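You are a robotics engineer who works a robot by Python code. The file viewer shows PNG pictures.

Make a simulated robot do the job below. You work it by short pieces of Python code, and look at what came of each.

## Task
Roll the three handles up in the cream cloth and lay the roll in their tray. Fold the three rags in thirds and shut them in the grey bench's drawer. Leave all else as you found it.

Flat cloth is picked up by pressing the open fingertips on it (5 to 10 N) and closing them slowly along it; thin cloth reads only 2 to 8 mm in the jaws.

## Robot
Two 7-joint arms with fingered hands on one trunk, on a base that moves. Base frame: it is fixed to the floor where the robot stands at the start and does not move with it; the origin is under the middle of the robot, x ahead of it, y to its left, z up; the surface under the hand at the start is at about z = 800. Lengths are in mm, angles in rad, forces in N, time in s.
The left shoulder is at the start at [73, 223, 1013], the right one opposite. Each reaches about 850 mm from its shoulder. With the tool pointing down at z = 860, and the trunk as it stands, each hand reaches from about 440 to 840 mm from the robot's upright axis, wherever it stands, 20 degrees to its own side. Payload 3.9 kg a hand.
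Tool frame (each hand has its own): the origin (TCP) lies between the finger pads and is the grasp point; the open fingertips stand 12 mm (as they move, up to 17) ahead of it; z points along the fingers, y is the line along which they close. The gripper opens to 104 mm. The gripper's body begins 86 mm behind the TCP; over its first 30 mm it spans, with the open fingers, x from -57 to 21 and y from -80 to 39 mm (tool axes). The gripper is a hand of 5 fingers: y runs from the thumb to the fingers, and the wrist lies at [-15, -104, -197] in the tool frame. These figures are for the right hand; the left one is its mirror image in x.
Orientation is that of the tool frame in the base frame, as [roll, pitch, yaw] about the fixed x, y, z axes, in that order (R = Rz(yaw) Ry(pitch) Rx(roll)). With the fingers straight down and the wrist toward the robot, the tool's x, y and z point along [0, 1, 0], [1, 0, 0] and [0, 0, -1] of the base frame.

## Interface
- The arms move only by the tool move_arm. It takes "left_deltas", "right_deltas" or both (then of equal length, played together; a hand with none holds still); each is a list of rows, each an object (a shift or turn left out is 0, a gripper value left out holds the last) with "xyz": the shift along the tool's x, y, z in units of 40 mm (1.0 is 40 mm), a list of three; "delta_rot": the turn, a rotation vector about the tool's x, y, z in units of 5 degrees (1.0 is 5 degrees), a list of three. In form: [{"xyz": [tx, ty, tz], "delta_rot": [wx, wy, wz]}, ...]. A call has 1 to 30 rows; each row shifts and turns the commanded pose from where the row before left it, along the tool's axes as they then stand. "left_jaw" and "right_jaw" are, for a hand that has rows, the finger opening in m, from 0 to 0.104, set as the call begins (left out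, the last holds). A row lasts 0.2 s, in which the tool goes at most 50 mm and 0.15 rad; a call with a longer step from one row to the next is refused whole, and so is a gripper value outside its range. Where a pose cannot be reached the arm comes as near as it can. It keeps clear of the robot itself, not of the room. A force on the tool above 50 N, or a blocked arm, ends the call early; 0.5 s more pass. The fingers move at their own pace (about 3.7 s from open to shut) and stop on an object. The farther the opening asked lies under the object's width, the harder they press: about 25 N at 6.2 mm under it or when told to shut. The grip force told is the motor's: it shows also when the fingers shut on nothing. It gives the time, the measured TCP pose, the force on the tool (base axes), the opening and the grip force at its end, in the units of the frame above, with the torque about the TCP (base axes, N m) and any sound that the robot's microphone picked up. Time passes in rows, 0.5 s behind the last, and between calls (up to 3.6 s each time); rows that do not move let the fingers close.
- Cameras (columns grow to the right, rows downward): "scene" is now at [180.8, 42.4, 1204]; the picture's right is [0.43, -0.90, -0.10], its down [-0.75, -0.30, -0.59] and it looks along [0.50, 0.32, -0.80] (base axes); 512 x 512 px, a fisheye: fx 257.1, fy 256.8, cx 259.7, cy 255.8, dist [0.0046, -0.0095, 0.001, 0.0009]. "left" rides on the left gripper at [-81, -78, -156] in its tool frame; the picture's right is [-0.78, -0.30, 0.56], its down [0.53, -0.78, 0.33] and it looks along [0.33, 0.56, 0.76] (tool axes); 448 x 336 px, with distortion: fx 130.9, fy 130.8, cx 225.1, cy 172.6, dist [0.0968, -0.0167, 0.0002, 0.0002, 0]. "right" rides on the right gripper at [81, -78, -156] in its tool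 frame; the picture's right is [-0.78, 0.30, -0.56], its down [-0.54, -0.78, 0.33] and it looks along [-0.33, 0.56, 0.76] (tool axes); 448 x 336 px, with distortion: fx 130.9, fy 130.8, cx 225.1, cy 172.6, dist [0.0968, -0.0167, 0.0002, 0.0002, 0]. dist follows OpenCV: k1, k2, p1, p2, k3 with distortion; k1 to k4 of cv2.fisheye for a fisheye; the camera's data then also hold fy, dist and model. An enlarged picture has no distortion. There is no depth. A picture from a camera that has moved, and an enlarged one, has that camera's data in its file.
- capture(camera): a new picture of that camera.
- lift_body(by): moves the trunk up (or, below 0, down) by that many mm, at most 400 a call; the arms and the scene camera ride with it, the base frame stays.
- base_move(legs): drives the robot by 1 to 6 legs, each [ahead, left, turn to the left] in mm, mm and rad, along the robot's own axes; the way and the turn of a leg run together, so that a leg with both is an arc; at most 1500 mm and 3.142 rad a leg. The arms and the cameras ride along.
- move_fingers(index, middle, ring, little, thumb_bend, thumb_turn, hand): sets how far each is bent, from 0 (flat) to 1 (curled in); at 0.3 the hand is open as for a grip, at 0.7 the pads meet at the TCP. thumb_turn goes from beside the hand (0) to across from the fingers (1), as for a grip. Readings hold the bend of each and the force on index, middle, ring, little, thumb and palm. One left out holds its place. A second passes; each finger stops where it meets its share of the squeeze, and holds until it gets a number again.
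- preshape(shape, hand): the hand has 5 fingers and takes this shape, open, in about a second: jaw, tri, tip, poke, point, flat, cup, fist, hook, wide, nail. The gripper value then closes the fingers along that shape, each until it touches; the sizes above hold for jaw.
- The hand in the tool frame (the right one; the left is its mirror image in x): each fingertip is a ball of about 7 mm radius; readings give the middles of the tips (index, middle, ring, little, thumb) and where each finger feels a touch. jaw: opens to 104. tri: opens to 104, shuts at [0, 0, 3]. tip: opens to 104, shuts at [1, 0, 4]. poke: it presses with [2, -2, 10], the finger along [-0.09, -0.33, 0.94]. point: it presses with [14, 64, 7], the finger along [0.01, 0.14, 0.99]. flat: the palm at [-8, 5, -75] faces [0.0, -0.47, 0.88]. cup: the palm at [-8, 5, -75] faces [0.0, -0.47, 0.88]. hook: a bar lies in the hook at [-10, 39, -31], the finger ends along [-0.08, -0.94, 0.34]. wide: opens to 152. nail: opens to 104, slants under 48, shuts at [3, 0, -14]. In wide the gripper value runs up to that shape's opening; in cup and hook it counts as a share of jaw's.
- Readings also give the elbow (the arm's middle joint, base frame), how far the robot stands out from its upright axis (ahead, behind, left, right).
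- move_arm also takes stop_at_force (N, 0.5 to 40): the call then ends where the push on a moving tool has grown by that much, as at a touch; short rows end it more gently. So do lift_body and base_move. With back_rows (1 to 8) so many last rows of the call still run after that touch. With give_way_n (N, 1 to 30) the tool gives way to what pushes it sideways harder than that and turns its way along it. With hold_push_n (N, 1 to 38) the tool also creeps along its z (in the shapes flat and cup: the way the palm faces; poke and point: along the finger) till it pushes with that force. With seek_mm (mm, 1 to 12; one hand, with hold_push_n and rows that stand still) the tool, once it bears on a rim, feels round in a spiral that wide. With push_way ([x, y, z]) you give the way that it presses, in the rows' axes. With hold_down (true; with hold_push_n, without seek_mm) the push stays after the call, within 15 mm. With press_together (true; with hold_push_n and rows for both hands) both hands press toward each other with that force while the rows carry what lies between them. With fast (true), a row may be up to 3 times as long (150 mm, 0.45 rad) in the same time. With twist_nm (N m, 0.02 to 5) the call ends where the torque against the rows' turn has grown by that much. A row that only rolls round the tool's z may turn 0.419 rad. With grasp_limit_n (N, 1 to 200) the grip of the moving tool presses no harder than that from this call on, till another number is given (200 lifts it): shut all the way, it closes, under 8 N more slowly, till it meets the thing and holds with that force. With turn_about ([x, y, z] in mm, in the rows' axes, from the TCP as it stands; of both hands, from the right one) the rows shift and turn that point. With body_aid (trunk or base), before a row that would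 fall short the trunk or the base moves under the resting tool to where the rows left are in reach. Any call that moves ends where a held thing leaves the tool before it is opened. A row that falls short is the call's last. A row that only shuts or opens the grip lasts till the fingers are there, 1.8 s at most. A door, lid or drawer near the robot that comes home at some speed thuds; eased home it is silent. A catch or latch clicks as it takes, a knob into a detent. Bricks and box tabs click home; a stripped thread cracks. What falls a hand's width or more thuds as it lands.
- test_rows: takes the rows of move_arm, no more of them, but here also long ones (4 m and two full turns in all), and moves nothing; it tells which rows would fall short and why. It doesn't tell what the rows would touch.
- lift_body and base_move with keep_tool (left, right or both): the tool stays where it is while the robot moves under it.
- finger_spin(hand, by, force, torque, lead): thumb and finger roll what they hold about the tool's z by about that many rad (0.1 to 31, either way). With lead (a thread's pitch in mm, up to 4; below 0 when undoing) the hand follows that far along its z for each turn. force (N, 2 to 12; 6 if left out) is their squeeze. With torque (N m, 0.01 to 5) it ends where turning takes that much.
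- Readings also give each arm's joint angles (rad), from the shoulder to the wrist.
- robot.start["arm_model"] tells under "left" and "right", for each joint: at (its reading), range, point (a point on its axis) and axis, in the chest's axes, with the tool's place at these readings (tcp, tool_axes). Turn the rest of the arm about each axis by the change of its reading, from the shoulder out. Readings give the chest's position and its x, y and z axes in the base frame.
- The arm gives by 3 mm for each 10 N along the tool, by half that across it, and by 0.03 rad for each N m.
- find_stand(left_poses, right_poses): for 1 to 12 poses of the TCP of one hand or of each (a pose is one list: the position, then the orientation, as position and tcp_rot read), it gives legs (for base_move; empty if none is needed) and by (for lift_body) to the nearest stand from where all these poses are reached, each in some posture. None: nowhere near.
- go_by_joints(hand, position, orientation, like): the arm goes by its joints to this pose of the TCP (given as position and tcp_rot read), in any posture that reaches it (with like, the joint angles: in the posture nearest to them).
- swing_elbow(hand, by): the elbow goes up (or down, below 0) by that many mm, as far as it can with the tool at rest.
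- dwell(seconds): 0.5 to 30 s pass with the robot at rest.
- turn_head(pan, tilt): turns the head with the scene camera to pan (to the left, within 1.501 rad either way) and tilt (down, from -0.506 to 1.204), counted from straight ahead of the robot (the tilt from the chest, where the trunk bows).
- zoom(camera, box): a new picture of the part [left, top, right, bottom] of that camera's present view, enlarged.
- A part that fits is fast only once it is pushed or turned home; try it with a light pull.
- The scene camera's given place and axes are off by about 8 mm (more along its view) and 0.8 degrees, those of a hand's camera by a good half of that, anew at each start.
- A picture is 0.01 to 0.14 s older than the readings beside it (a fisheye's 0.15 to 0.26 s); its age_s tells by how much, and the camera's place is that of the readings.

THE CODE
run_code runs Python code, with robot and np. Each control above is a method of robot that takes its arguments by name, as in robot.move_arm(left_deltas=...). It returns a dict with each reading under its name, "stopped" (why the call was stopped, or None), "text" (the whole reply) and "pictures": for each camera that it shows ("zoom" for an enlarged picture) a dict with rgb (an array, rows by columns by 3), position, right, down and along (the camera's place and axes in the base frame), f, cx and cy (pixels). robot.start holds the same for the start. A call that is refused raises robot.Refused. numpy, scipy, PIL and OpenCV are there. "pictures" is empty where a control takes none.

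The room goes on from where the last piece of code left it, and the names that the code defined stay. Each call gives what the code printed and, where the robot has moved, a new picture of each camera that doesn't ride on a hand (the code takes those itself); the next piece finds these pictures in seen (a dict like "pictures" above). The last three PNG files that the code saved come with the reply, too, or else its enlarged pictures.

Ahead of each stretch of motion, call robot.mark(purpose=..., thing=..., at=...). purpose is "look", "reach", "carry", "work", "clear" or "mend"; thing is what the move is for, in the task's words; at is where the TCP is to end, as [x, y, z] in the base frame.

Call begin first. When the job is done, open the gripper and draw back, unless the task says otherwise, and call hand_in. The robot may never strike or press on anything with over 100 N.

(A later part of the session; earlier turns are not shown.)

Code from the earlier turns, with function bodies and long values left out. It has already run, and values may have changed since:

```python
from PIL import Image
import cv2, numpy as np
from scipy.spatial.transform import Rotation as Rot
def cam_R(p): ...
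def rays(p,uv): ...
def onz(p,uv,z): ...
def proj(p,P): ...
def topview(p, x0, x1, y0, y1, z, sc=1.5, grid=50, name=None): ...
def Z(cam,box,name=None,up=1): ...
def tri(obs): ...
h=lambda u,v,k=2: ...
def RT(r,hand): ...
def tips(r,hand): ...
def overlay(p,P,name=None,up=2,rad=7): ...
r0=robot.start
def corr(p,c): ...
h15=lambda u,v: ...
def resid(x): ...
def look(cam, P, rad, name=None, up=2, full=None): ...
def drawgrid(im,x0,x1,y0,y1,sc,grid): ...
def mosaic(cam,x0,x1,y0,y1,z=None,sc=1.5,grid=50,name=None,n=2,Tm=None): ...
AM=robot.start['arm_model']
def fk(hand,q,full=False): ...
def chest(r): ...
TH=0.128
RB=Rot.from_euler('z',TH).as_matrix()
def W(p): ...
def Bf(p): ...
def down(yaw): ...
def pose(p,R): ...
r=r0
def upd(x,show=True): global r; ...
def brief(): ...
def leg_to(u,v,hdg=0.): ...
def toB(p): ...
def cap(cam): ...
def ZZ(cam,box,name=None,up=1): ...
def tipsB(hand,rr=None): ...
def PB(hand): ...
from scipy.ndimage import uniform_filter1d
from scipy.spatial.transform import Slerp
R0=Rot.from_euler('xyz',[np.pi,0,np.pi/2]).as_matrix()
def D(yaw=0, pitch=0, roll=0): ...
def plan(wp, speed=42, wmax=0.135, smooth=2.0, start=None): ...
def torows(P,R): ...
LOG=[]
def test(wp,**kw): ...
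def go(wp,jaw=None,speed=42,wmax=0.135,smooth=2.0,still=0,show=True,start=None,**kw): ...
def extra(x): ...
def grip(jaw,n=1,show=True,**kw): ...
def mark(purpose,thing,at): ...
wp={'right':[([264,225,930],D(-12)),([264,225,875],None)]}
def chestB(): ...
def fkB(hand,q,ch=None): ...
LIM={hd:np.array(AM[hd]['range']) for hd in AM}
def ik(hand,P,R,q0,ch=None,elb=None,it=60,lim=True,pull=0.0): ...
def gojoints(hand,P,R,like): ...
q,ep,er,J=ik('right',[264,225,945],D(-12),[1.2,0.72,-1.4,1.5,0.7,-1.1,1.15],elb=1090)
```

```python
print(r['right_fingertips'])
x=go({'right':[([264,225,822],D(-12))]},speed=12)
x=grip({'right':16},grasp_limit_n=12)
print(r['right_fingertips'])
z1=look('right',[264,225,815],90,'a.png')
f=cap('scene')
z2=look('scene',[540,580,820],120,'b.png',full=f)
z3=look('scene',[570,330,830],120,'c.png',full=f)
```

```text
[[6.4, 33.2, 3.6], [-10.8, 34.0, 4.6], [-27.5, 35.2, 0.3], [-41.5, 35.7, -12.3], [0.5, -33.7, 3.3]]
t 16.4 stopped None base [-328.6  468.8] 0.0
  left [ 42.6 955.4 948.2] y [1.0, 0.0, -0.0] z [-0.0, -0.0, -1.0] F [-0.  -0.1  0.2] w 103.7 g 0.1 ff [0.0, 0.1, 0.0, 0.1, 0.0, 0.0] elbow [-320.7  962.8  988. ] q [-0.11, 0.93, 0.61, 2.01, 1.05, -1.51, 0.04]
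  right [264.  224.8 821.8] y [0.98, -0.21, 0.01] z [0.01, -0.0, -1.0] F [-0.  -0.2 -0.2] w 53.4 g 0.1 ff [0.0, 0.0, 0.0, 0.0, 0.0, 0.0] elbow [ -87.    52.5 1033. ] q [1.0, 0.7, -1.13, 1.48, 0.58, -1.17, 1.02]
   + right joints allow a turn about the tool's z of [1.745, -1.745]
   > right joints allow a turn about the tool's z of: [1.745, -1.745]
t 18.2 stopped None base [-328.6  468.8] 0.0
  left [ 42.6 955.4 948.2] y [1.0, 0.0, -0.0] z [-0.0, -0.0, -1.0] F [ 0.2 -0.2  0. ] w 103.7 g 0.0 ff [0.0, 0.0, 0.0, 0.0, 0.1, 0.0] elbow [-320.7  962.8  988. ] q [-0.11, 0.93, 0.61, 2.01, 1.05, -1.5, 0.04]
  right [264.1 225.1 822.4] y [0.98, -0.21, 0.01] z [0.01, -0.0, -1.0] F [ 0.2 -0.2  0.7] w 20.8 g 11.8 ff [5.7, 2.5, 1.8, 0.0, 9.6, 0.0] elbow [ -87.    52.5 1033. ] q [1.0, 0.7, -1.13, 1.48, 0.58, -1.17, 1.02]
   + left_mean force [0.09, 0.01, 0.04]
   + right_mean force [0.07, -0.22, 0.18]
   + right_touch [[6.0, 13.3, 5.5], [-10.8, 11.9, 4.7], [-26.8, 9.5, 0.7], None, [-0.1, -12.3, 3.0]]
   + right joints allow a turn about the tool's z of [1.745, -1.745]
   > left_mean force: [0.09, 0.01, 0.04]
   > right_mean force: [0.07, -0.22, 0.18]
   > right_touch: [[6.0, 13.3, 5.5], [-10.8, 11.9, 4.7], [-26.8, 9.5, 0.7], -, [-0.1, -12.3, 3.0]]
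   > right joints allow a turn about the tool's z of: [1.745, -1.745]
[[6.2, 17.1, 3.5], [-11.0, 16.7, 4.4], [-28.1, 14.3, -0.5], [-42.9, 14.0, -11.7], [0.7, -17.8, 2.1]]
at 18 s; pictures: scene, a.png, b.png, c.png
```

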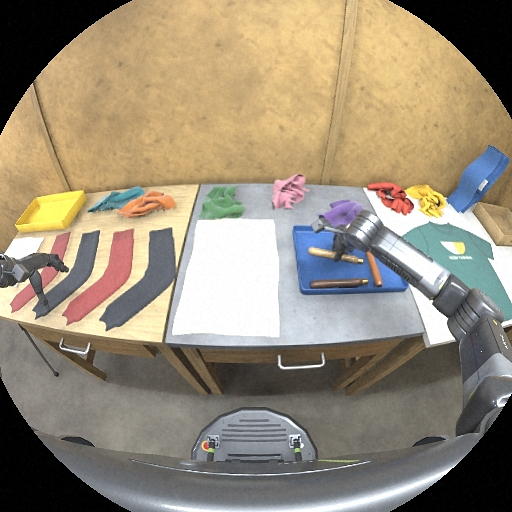

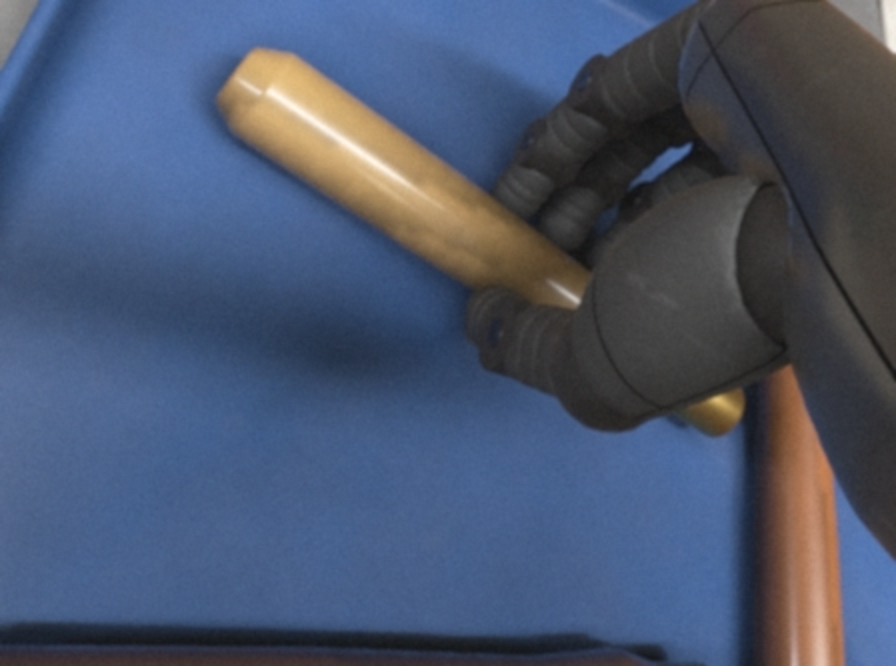

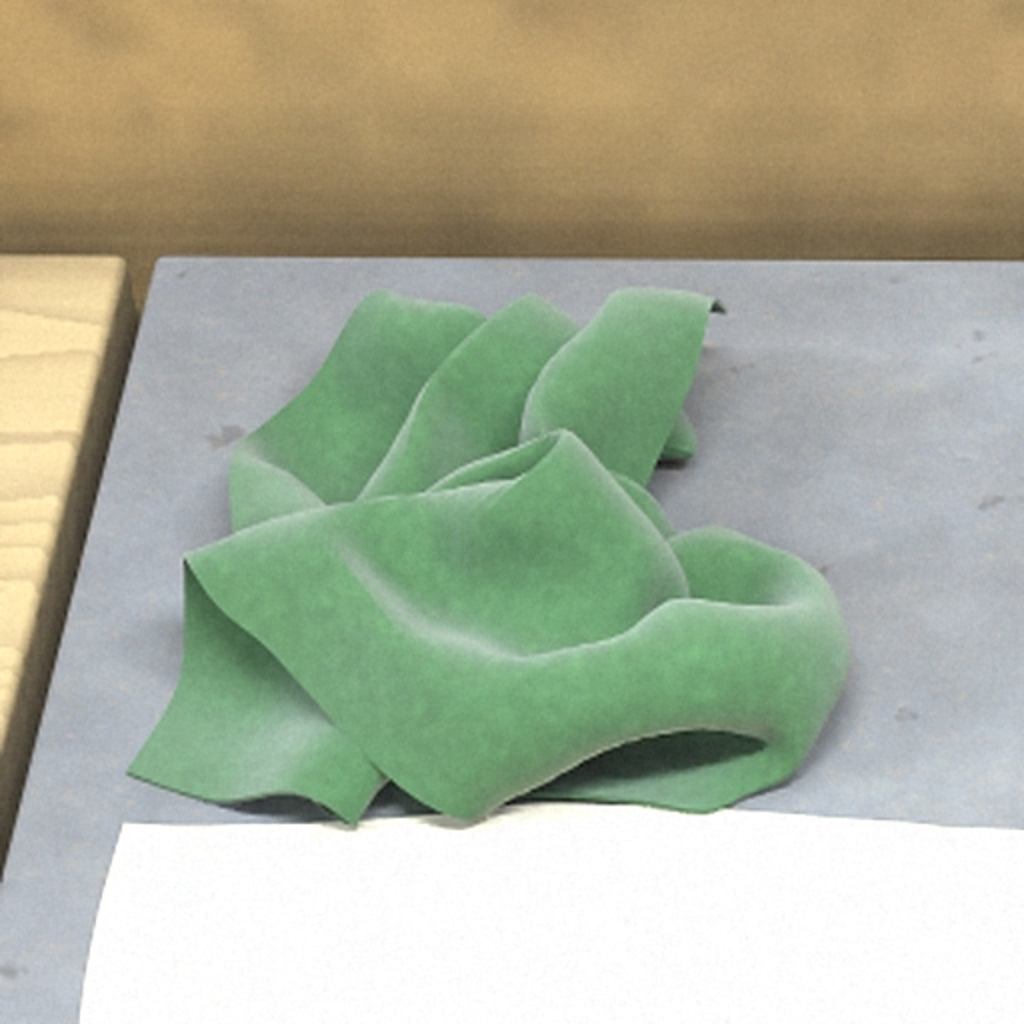

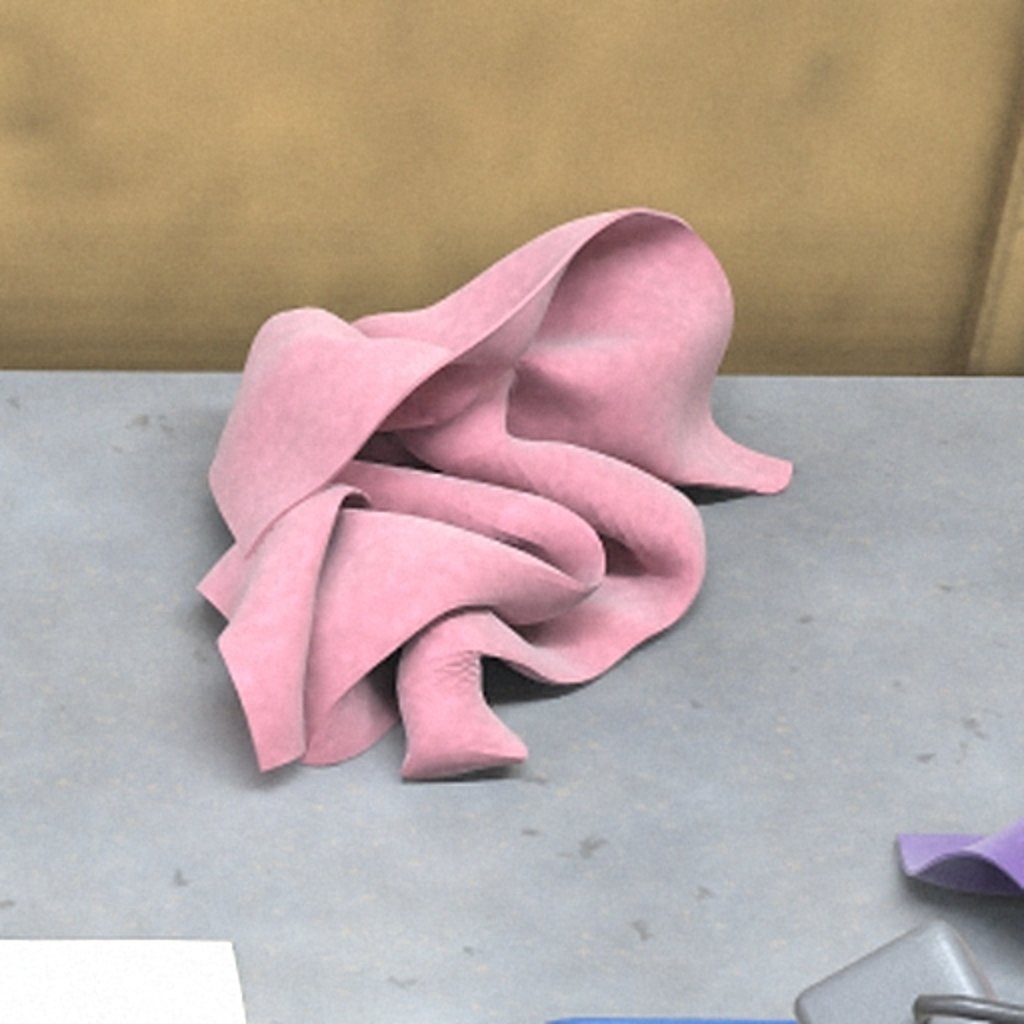

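```python
_extra=extra
def extra(x):
    base=set(r0.keys())
    for k_,v in x.items():
        if k_ not in base and 'allow' not in k_: print('   +',k_,v)
    for ln in x['text'].split('\n'):
        if ln.split(':')[0] not in x: print('   >',ln)
def brief(hs=None):
    print('t',r['t'],'stopped',r['stopped'],'base',Bf([*r['robot x, y, heading'][:2],0])[:2],round(r['robot x, y, heading'][2]-TH,3))
    for hd in hs or SHOW:
        R=RB.T@RT(r,hd)
        print(' ',hd,Bf(r[hd+'_position']),'y',np.round(R[:,1],2).tolist(),'z',np.round(R[:,2],2).tolist(),'F',np.array(r[hd+'_contact_force'])@RB,'w',r[hd+'_gripper_width'],'g',r[hd+'_gripper_force'],'ff',r[hd+'_finger forces'],'elb',Bf(r[hd+'_elbow']).round(),'q',np.round(r[hd+'_joint angles'],2).tolist())
SHOW=['right']
mark('carry','yellow handle',[180,538,819])
x=go({'right':[([260,228,885],None),([180,538,880],D(0)),([180,538,828],None)]},speed=[25,42,18])
m=mosaic('right',0,300,380,700,z=823,sc=2.5,name='b.png',n=1)
```

```text
t 21.8 stopped None base [-328.6  468.8] 0.0
  right [179.  537.6 827.1] y [1.0, 0.0, 0.0] z [0.0, -0.0, -1.0] F [ 0.1 -0.  -1.2] w 19.8 g 12.4 ff [5.5, 2.7, 1.4, 0.1, 9.5, 0.0] elb [ -26.  235. 1009.] q [1.06, 0.1, -1.35, 1.48, 0.39, -1.48, 1.29]
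   + right_touch [[5.8, 11.4, 4.3], [-11.1, 11.4, 4.9], [-26.5, 10.2, 2.0], None, [0.2, -11.3, 3.8]]
at 22 s; pictures: scene, b.png
```

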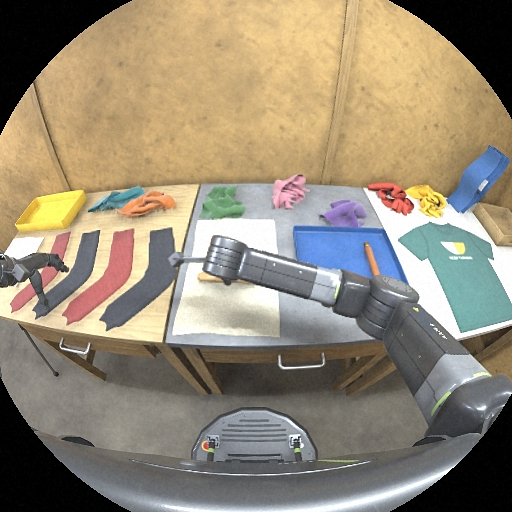

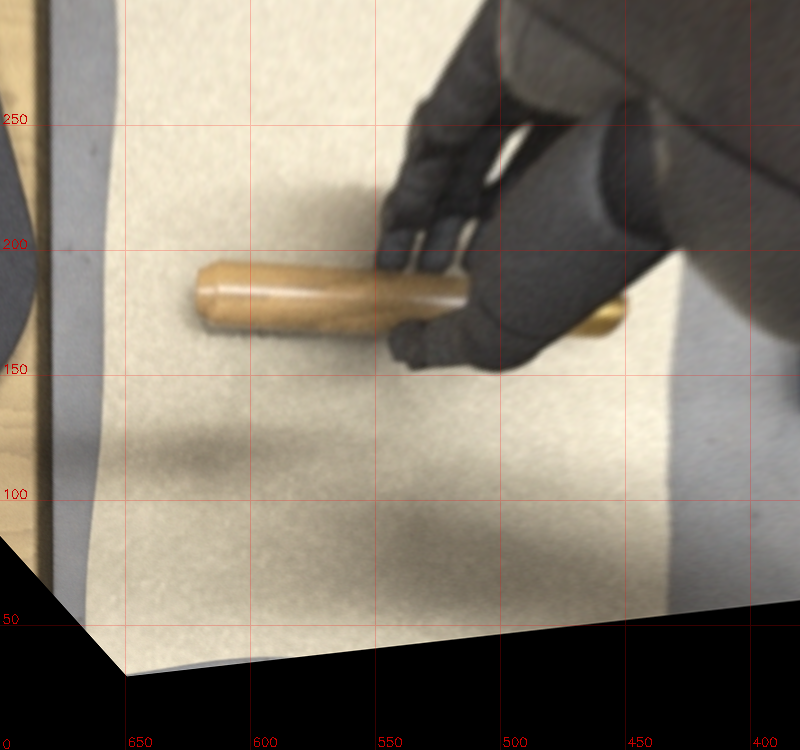

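```python
x=go({'right':[([180,539,816],D(2))]},speed=4,smooth=0,stop_at_force=2)
mark('clear','yellow handle',[180,539,880])
x=grip({'right':34})
mark('reach','orange handle',[236,112,821])
wp={'right':[([180,539,885],None),([236,112,890],D(89)),([236,112,860],None)]}
test(wp,speed=[25,42,20])
```

```text
t 23.1 stopped stopped in row 3 (right hand): the force on the tool changed by as much as was asked; the commanded pose now lies on the row's line, as far along as the tool got base [-328.6  468.8] 0.0
  right [179.7 539.  820.1] y [1.0, 0.03, 0.0] z [0.0, -0.0, -1.0] F [ 0.1 -0.4  0.1] w 20.2 g 11.8 ff [5.8, 2.7, 1.4, 0.0, 9.9, 0.0] elb [ -27.  234. 1006.] q [1.05, 0.1, -1.35, 1.46, 0.39, -1.44, 1.26]
   + right_touch [[6.8, 11.5, 4.5], [-11.4, 10.9, 5.6], [-26.9, 10.4, 2.2], None, [-0.9, -11.4, 4.1]]
   + stopped in row 3 (right hand) the force on the tool changed by as much as was asked; the commanded pose now lies on the row's line, as far along as the tool got
t 24.5 stopped None base [-328.6  468.8] 0.0
  right [179.  537.9 819.9] y [1.0, 0.03, 0.0] z [0.0, -0.0, -1.0] F [ 0.4  0.3 -0.2] w 34.2 g 0.0 ff [0.1, 0.0, 0.1, 0.0, 0.0, 0.0] elb [ -28.  234. 1006.] q [1.05, 0.1, -1.35, 1.47, 0.39, -1.44, 1.26]
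   + left_mean force [0.08, -0.06, 0.08]
   + right_mean force [0.16, -0.05, -0.2]
18 rows: every row is in reach
right fingertips at the last pose, as now bent (base frame): [[713.0, 225.0, 854.0], [730.0, 227.0, 855.0], [746.0, 230.0, 857.0], [761.0, 233.0, 869.0], [725.0, 177.0, 854.0]]
at 24 s; pictures: scene
```

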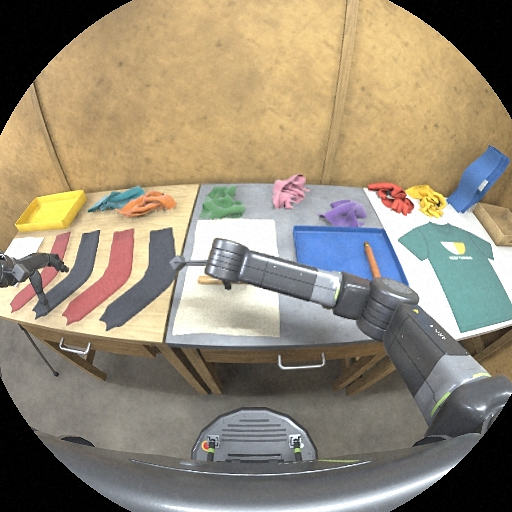

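```python
x=go({'right':[([179,538,890],None),([237,114,895],D(88)),([237,114,821],None)]},speed=[22,42,14])
x=grip({'right':14})
m=mosaic('scene',0,460,0,700,z=814,sc=1.6,name='a.png',n=2)
z1=look('right',[237,114,815],100,'b.png')
```

```text
t 29.4 stopped None base [-328.6  468.8] 0.0
  right [235.7 113.5 818.6] y [0.04, 1.0, 0.0] z [-0.0, 0.0, -1.0] F [ 0.2 -0.1 -0.2] w 34.6 g 0.1 ff [0.0, 0.1, 0.0, 0.1, 0.0, 0.0] elb [ -39.   88. 1077.] q [1.22, 0.56, -1.01, 0.4, 1.77, -1.54, -1.81]
t 30.7 stopped None base [-328.6  468.8] 0.0
  right [235.7 113.4 818.8] y [0.04, 1.0, 0.0] z [-0.0, 0.0, -1.0] F [ 0.3  0.1 -0.3] w 21.8 g 12.6 ff [6.1, 3.2, 1.7, 0.1, 11.1, 0.1] elb [ -39.   88. 1077.] q [1.22, 0.56, -1.01, 0.4, 1.77, -1.54, -1.81]
   + left_mean force [0.06, -0.09, 0.1]
   + right_mean force [0.32, 0.13, -0.21]
   + right_touch [[7.4, 12.5, 3.1], [-10.4, 11.0, 3.3], [-26.5, 11.1, 1.9], None, [1.2, -13.0, 3.2]]
at 31 s; pictures: scene, a.png, b.png
```

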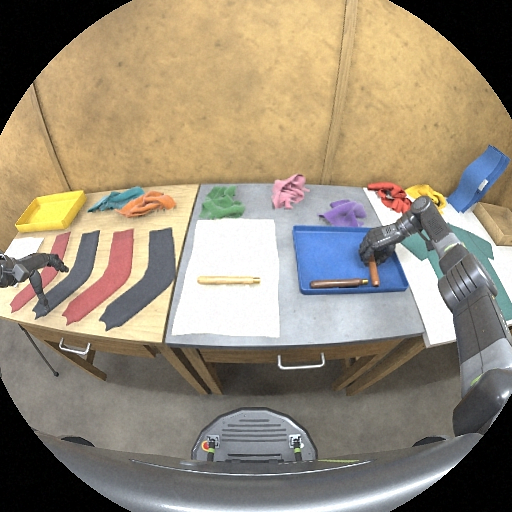

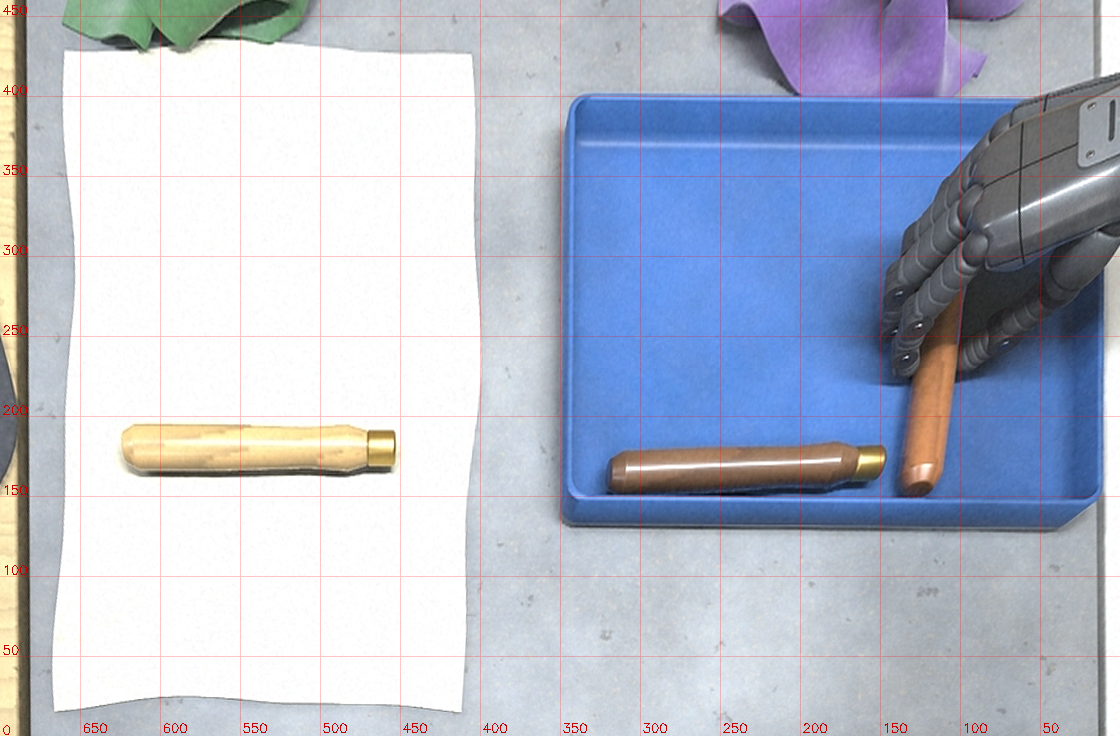

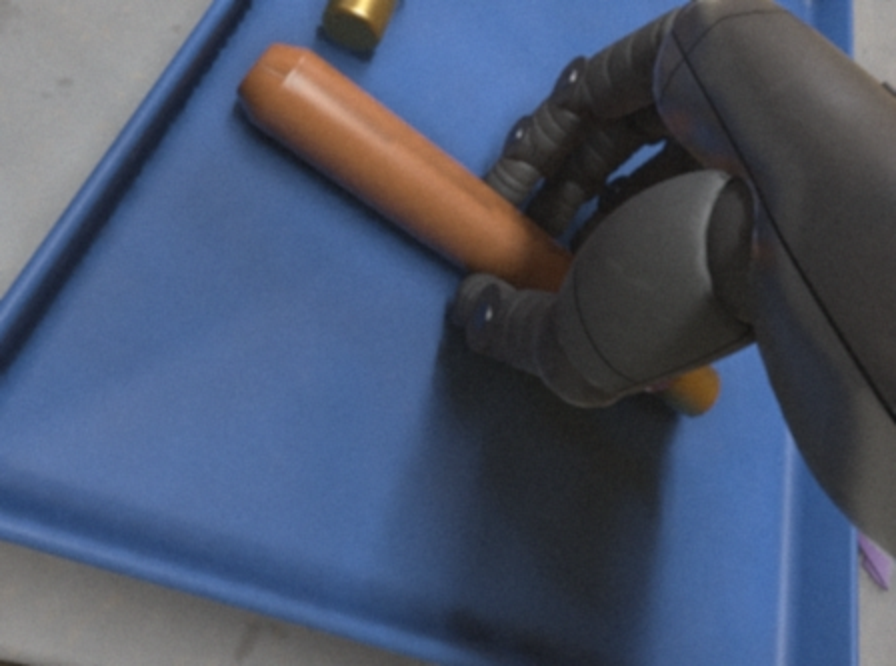

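```python
mark('carry','orange handle',[136,539,817])
x=go({'right':[([238,114,890],None),([136,539,885],D(3)),([136,539,826],None)]},speed=[22,42,16])
m=mosaic('right',0,300,380,700,z=820,sc=2.5,name='b.png',n=1)
```

```text
t 35.2 stopped None base [-328.6  468.8] 0.0
  right [135.2 539.2 826.5] y [1.0, 0.05, -0.0] z [-0.0, -0.0, -1.0] F [ 0.   0.  -1.2] w 20.8 g 12.3 ff [4.6, 3.5, 1.7, 0.0, 9.7, 0.1] elb [-36. 222. 996.] q [1.01, 0.14, -1.37, 1.64, 0.36, -1.54, 1.32]
   + right_touch [[5.8, 11.8, 2.8], [-10.8, 10.6, 2.8], [-27.0, 9.3, 2.4], None, [-1.0, -14.1, 3.5]]
at 35 s; pictures: scene, b.png
```

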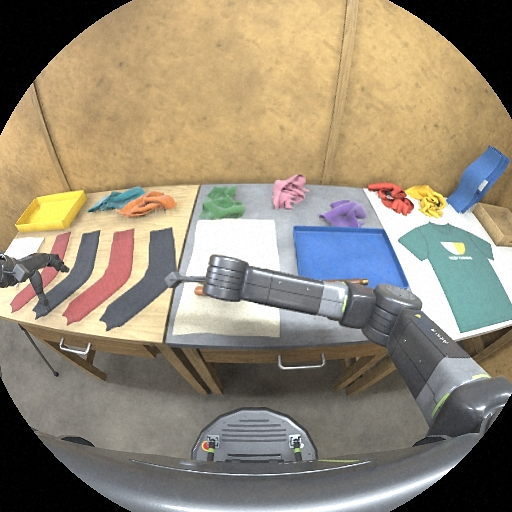

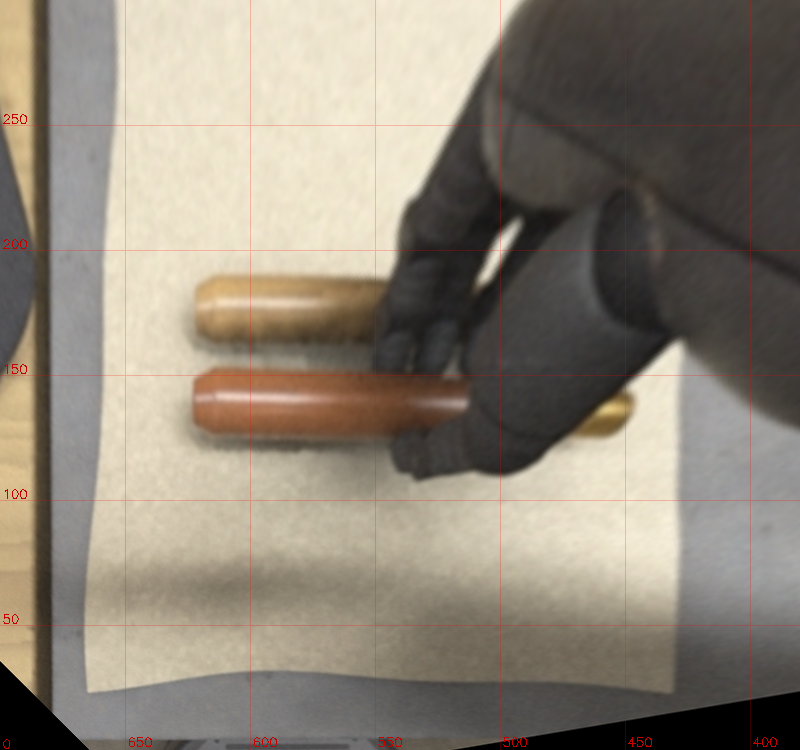

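```python
x=go({'right':[([135,539,814],D(3))]},speed=4,smooth=0,stop_at_force=2)
mark('clear','orange handle',[133,539,880])
x=grip({'right':30},show=False)
Rb=D(2,-12); th=np.array([0.5,-30,3.3])
tp=lambda u,z:np.array([u,233,z])-Rb@th
mark('reach','brown handle',tp(155,815))
x=go({'right':[([133,539,885],None),(tp(149,885),Rb),(tp(149,842),None)]},speed=[22,42,16],jaw=None)
m=mosaic('right',90,300,100,380,z=815,sc=3,name='b.png',n=1)
print(tipsB('right'))
m=mosaic('scene',0,300,100,700,z=814,sc=1.8,name='a.png',n=2)
```

```text
t 36.5 stopped stopped in row 4 (right hand): the force on the tool changed by as much as was asked; the commanded pose now lies on the row's line, as far along as the tool got base [-328.6  468.8] 0.0
  right [134.6 539.1 820.7] y [1.0, 0.05, -0.0] z [-0.0, -0.0, -1.0] F [-0.1  0.1 -0.9] w 19.8 g 11.7 ff [5.3, 3.4, 1.5, 0.0, 10.0, 0.0] elb [-38. 223. 993.] q [1.0, 0.14, -1.37, 1.64, 0.35, -1.53, 1.32]
   + right_touch [[6.1, 11.8, 2.5], [-10.9, 10.8, 3.7], [-27.4, 8.7, 1.6], None, [-0.8, -14.1, 4.0]]
   + stopped in row 4 (right hand) the force on the tool changed by as much as was asked; the commanded pose now lies on the row's line, as far along as the tool got
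t 41.1 stopped None base [-328.6  468.8] 0.0
  right [178.9 233.3 838.2] y [0.98, 0.04, -0.2] z [-0.2, -0.0, -0.98] F [-0.1  0.2 -0.2] w 28.8 g 0.1 ff [0.0, 0.0, 0.0, 0.1, 0.0, 0.1] elb [-114.   20. 1042.] q [0.96, 0.82, -1.06, 1.71, 0.86, -1.31, 0.76]
[[199.3 239.7 829.5]
 [199.1 223.2 829.4]
 [201.4 207.3 833.4]
 [206.3 192.9 845.2]
 [156.1 232.8 839.9]]
at 41 s; pictures: scene, b.png, a.png
```

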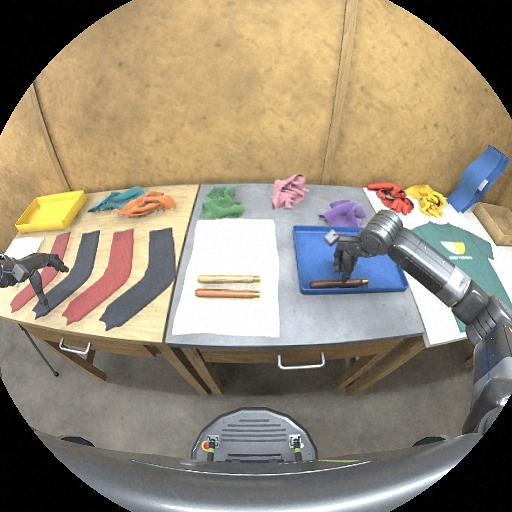

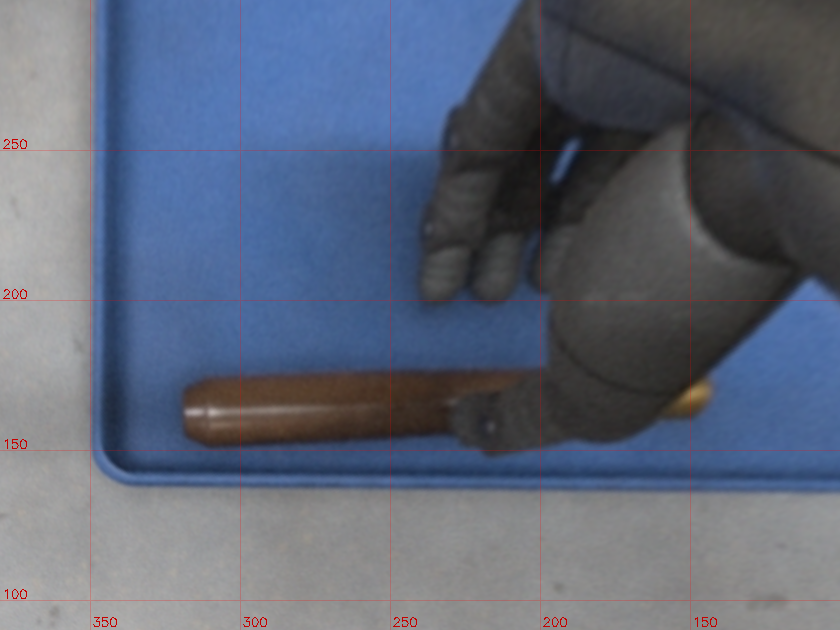

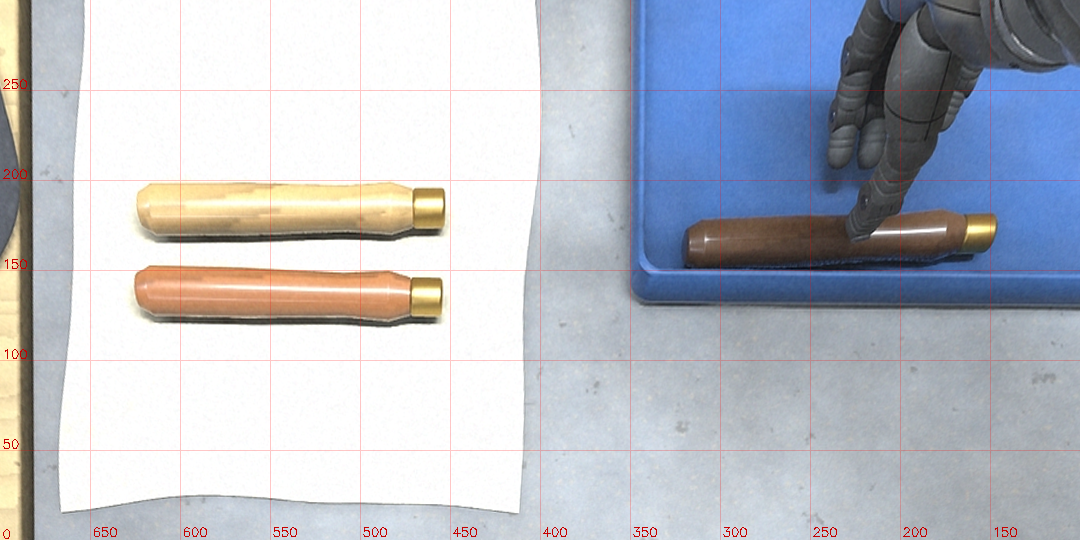

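```python
th=np.array([0.5,-27,3.3])
def tp(u,z,p): return (np.array([u,233,z])-D(2,p)@th,D(2,p))
x=go({'right':[tp(149,829,-10),tp(159,826,-8),tp(155,818.5,-5)]},speed=[5,4,4],smooth=1,jaw=42,stop_at_force=5)
print(tipsB('right'))
m=mosaic('right',90,300,100,380,z=815,sc=3,name='b.png',n=1)
```

```text
t 43.0 stopped None base [-328.6  468.8] 0.0
  right [182.2 232.9 819.3] y [1.0, 0.04, -0.09] z [-0.09, -0.0, -1.0] F [-0.2 -0.4 -0.4] w 43.5 g 0.0 ff [0.1, 0.0, 0.1, 0.0, 0.0, 0.0] elb [-130.   12. 1035.] q [0.9, 0.86, -1.08, 1.76, 0.72, -1.17, 0.84]
[[210.2 239.9 813.3]
 [210.4 222.9 812.3]
 [212.4 206.9 816.4]
 [214.9 192.5 829.4]
 [152.1 231.  819.9]]
at 43 s; pictures: scene, b.png
```

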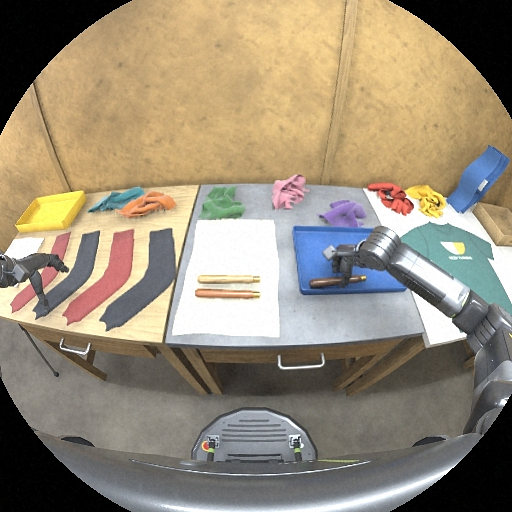

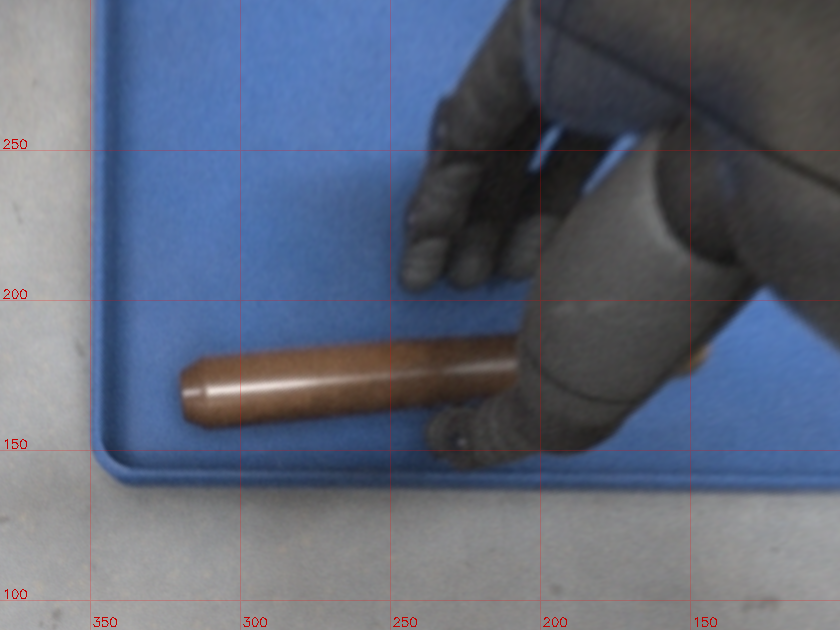

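```python
x=grip({'right':13})
mark('carry','brown handle',[112,539,818])
x=go({'right':[([183,233,885],None),([90,539,885],D(2)),([90,539,824],None)]},speed=[22,42,16])
m=mosaic('right',0,300,380,700,z=817,sc=2.5,name='b.png',n=1)
```

```text
t 44.4 stopped None base [-328.6  468.8] 0.0
  right [182.7 233.1 819.9] y [1.0, 0.04, -0.09] z [-0.09, -0.0, -1.0] F [ 0.1 -0.6  0. ] w 19.5 g 11.7 ff [6.2, 3.3, 0.8, 0.0, 10.1, 0.0] elb [-130.   12. 1035.] q [0.9, 0.86, -1.08, 1.76, 0.72, -1.17, 0.84]
   + left_mean force [0.18, 0.06, 0.25]
   + right_mean force [-0.02, -0.52, -0.08]
   + right_touch [[6.1, 10.8, 3.1], [-11.2, 11.3, 3.0], [-27.4, 11.4, 2.5], None, [1.3, -12.7, 2.7]]
t 48.1 stopped None base [-328.6  468.8] 0.0
  right [ 90.7 539.9 822.5] y [1.0, 0.03, -0.0] z [-0.0, -0.0, -1.0] F [-0.  -0.3 -1. ] w 18.9 g 12.1 ff [6.2, 3.7, 1.0, 0.1, 10.7, 0.0] elb [-50. 221. 977.] q [0.94, 0.14, -1.38, 1.77, 0.28, -1.66, 1.38]
   + right_touch [[5.5, 11.1, 3.1], [-10.7, 11.2, 2.2], [-26.7, 11.2, 2.3], None, [0.5, -12.8, 3.9]]
at 48 s; pictures: scene, b.png
```

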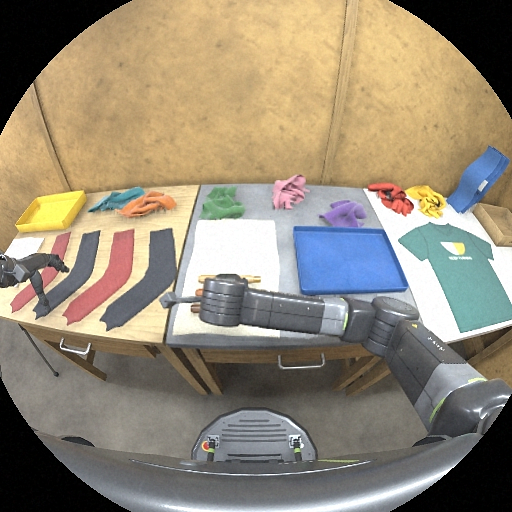

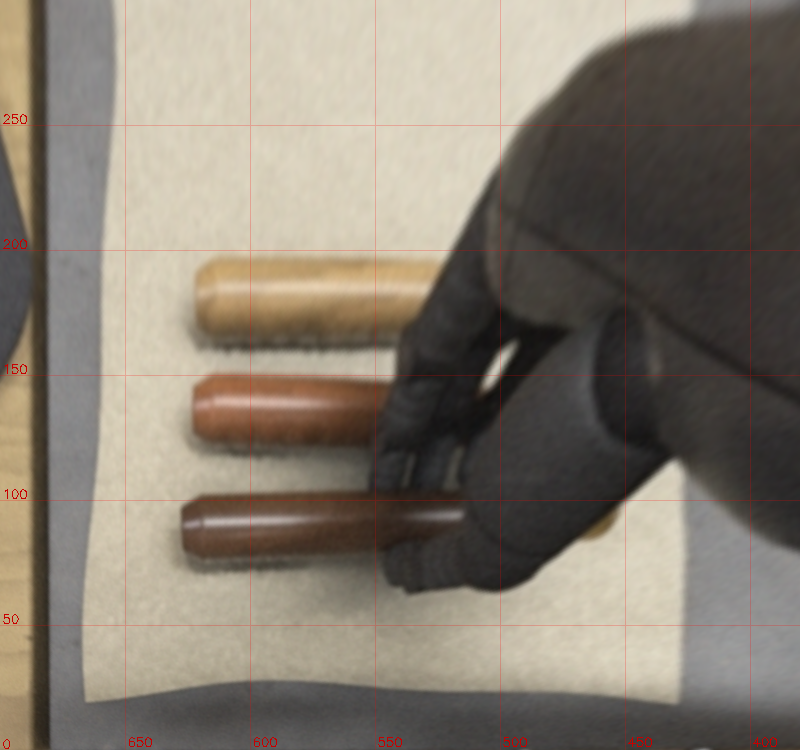

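```python
x=go({'right':[([93,538,820],D(1)),([117,537,820],None),([117,537,817],None)]},speed=[5,6,3],smooth=1)
mark('clear','brown handle',[115,537,870])
x=grip({'right':28},show=False)
m=mosaic('right',0,300,380,700,z=814,sc=2.5,name='b.png',n=1)
for nm,hd,P,R in [('r','right',[55,428,812],D(0)),('r2','right',[240,428,840],D(0,-20)),('l','left',[55,648,812],D(0)),('l2','left',[240,648,840],D(0,-20))]:
    q,ep,er,J=ik(hd,P,R,r[hd+'_joint angles'],elb=1000); print(nm,np.round(q,2).tolist(),round(ep,1),J[3])
```

```text
t 49.7 stopped None base [-328.6  468.8] 0.0
  right [116.4 537.2 820.9] y [1.0, 0.02, 0.01] z [0.01, -0.0, -1.0] F [-2.2 -0.2  4.9] w 19.2 g 11.8 ff [5.9, 10.8, 1.0, 0.1, 11.2, 0.1] elb [-44. 222. 985.] q [0.97, 0.14, -1.37, 1.69, 0.3, -1.6, 1.36]
   + right_touch [[5.3, 10.7, 2.9], [-10.4, 34.7, 0.4], [-27.1, 10.9, 3.6], None, [0.9, -14.1, 2.8]]
r [0.97, 0.49, -1.5, 2.09, 0.32, -1.62, 1.52] 0.0 [ -69.8  110.7 1000. ]
r2 [0.99, 0.06, -0.76, 1.11, 0.48, -1.59, 0.63] 0.0 [ -33.4  242.  1000. ]
l [0.64, 0.89, -1.11, 2.24, 0.32, -1.4, 1.22] 0.0 [-178.2  937.2 1000. ]
l2 [0.96, 0.37, -0.74, 1.26, 0.65, -1.56, 0.51] 0.0 [ -54.4  799.1 1000. ]
at 52 s; pictures: scene, b.png
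```

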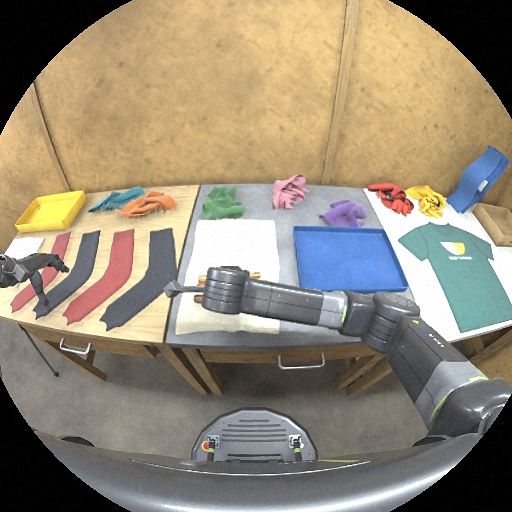

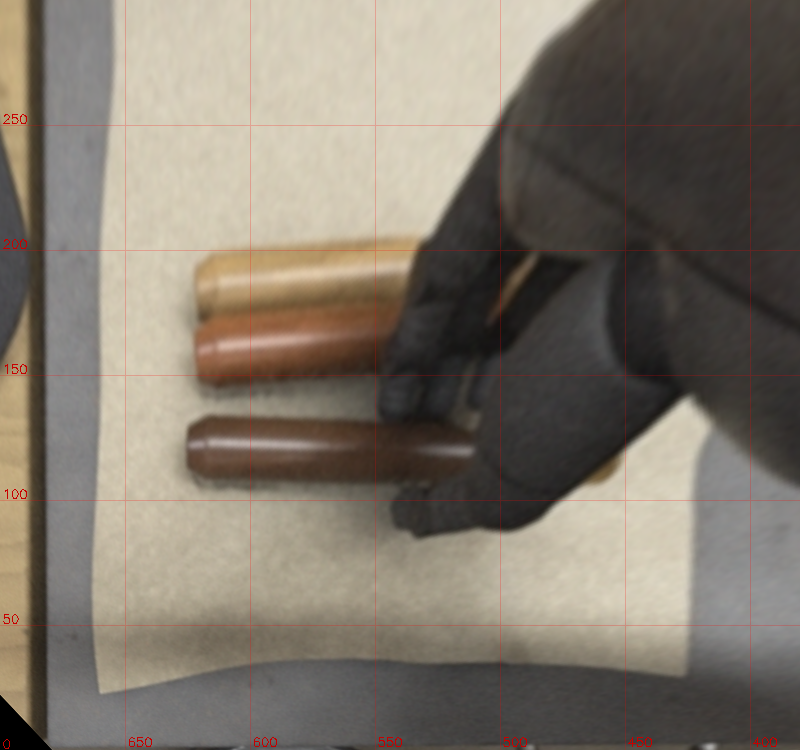

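```python
SHOW=['left','right']
mark('reach','near corners of the cream cloth',[60,432,812])
pl_,_=PB('left')
x=go({'right':[([116,537,875],None),([58,430,870],D(8))],'left':[(pl_+[3,-70,-10],None),([58,655,870],D(-8))]},speed=[30,40],jaw={'right':None,'left':48})
m=mosaic('scene',-20,480,340,720,z=800,sc=2,name='a.png',n=2)
m1=mosaic('right',-20,250,380,700,z=800,sc=2,n=1)
m2=mosaic('left',-20,250,380,700,z=800,sc=2,n=1)
Image.fromarray(np.hstack([drawgrid(m2,-20,250,380,700,2,50),drawgrid(m1,-20,250,380,700,2,50)])).save('b.png')
```

```text
t 55.0 stopped None base [-328.6  468.8] 0.0
  left [ 57.5 654.3 871. ] y [0.99, -0.13, -0.0] z [-0.0, 0.0, -1.0] F [0.2 0.3 0. ] w 48.0 g 0.0 ff [0.1, 0.0, 0.0, 0.0, 0.1, 0.0] elb [-225.  865.  910.] q [0.27, 0.57, -0.41, 2.33, 0.38, -1.65, 0.56]
  right [ 58.7 429.5 867.3] y [0.99, 0.13, -0.01] z [-0.01, -0.0, -1.0] F [ 0.2 -0.2 -0.5] w 27.2 g 0.0 ff [0.1, 0.1, 0.0, 0.0, 0.1, 0.1] elb [-72. 107. 998.] q [0.94, 0.5, -1.29, 2.18, 0.42, -1.68, 1.27]
at 55 s; pictures: scene, a.png, b.png
```

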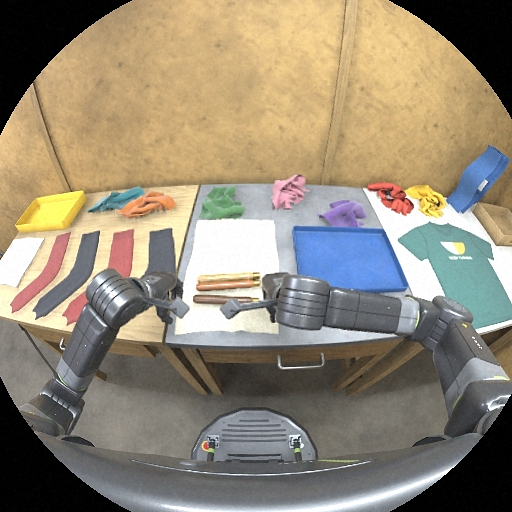

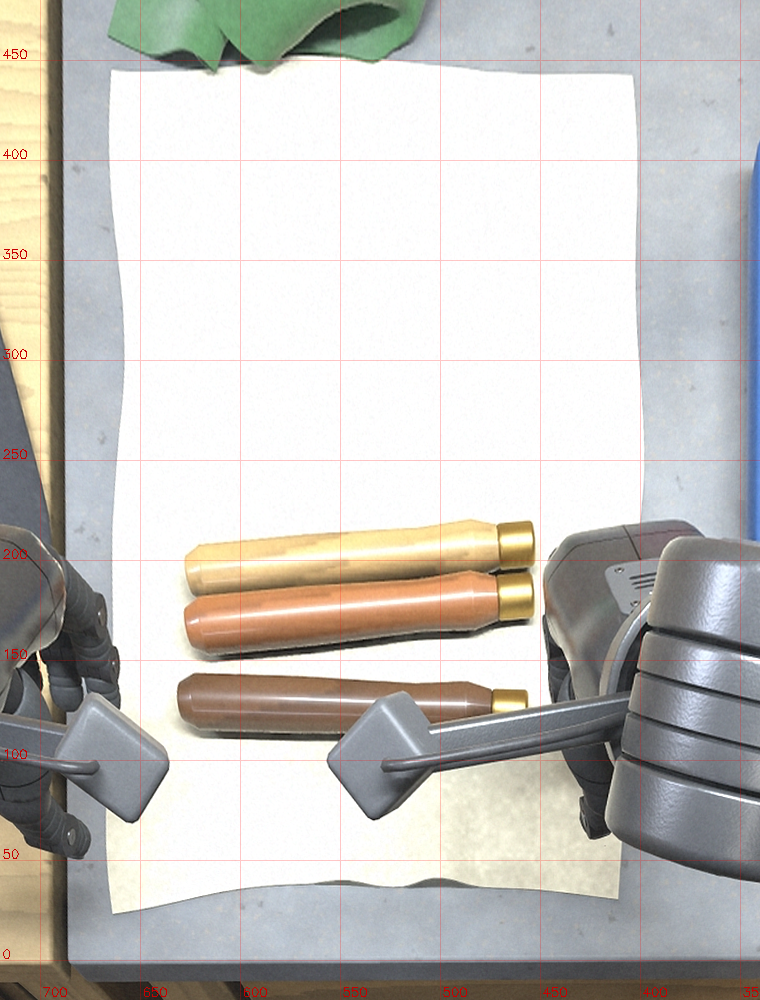

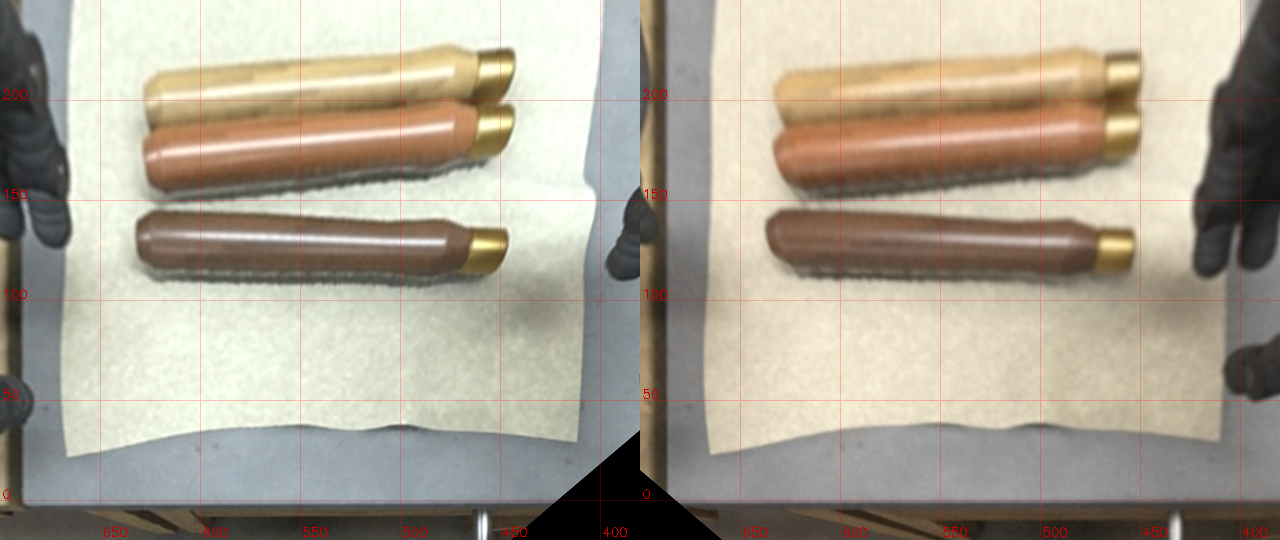

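```python
x=go({'right':[([66,431,816],D(6))],'left':[([61,645,816],D(-6))]},speed=13,jaw=40)
x=grip({'right':40,'left':40},n=4,hold_push_n=7)
x=grip({'right':0,'left':0},n=9,hold_push_n=7,grasp_limit_n=20)
def both(Pl,Pr,rad=60,name='b.png',up=1.5):
    a=look('left',Pl,rad); b=look('right',Pr,rad)
    im=np.hstack([a['rgb'],b['rgb']]); Image.fromarray(cv2.resize(im,None,fx=up,fy=up,interpolation=cv2.INTER_CUBIC)).save(name); return a,b
both(PB('left')[0],PB('right')[0]);
```

```text
t 56.8 stopped None base [-328.6  468.8] 0.0
  left [ 60.9 644.3 816.1] y [0.99, -0.11, 0.0] z [0.0, -0.0, -1.0] F [-0.1 -0.1  0.4] w 39.0 g 0.1 ff [0.0, 0.1, 0.0, 0.0, 0.1, 0.0] elb [-251.  856.  897.] q [0.18, 0.55, -0.47, 2.23, 0.24, -1.49, 0.58]
  right [ 65.6 431.3 815.8] y [0.99, 0.11, -0.0] z [-0.0, 0.0, -1.0] F [ 0.1 -0.1 -0.4] w 38.7 g 0.1 ff [0.0, 0.0, 0.1, 0.0, 0.1, 0.1] elb [-86. 107. 980.] q [0.87, 0.5, -1.36, 2.08, 0.3, -1.56, 1.31]
t 58.2 stopped None base [-328.7  468.7] 0.0
  left [ 60.9 644.6 812.2] y [0.99, -0.11, 0.0] z [0.0, -0.0, -1.0] F [ 0.4 -0.1  7.3] w 40.6 g 0.0 ff [0.1, 0.1, 0.1, 0.0, 0.0, 0.1] elb [-253.  855.  897.] q [0.17, 0.55, -0.47, 2.22, 0.24, -1.47, 0.58]
  right [ 65.8 431.7 812.2] y [0.99, 0.11, 0.0] z [0.0, 0.01, -1.0] F [-0.9 -0.7  8.5] w 40.6 g 0.2 ff [0.1, 0.0, 0.1, 0.1, 0.0, 0.0] elb [-87. 107. 979.] q [0.86, 0.5, -1.36, 2.07, 0.3, -1.54, 1.31]
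   + left_mean force [0.32, 0.11, 4.59]
   + right_mean force [-0.44, -0.32, 5.37]
t 62.2 stopped None base [-328.6  468.8] 0.0
  left [ 60.8 643.7 812.8] y [0.99, -0.11, 0.0] z [0.0, -0.0, -1.0] F [ 0.1 -1.1  6.6] w 0.0 g 20.3 ff [0.1, 0.1, 0.0, 0.0, 0.0, 0.1] elb [-253.  855.  896.] q [0.17, 0.55, -0.47, 2.22, 0.24, -1.47, 0.58]
  right [ 65.9 432.  813.1] y [0.99, 0.11, 0.0] z [0.0, 0.01, -1.0] F [-0.2  0.5  7.2] w 0.0 g 20.2 ff [0.0, 0.0, 0.1, 0.0, 0.1, 0.0] elb [-87. 107. 979.] q [0.86, 0.5, -1.36, 2.08, 0.29, -1.54, 1.31]
   + left_mean force [-0.04, -0.79, 6.66]
   + right_mean force [0.01, 0.89, 6.81]
at 63 s; pictures: scene, b.png
```

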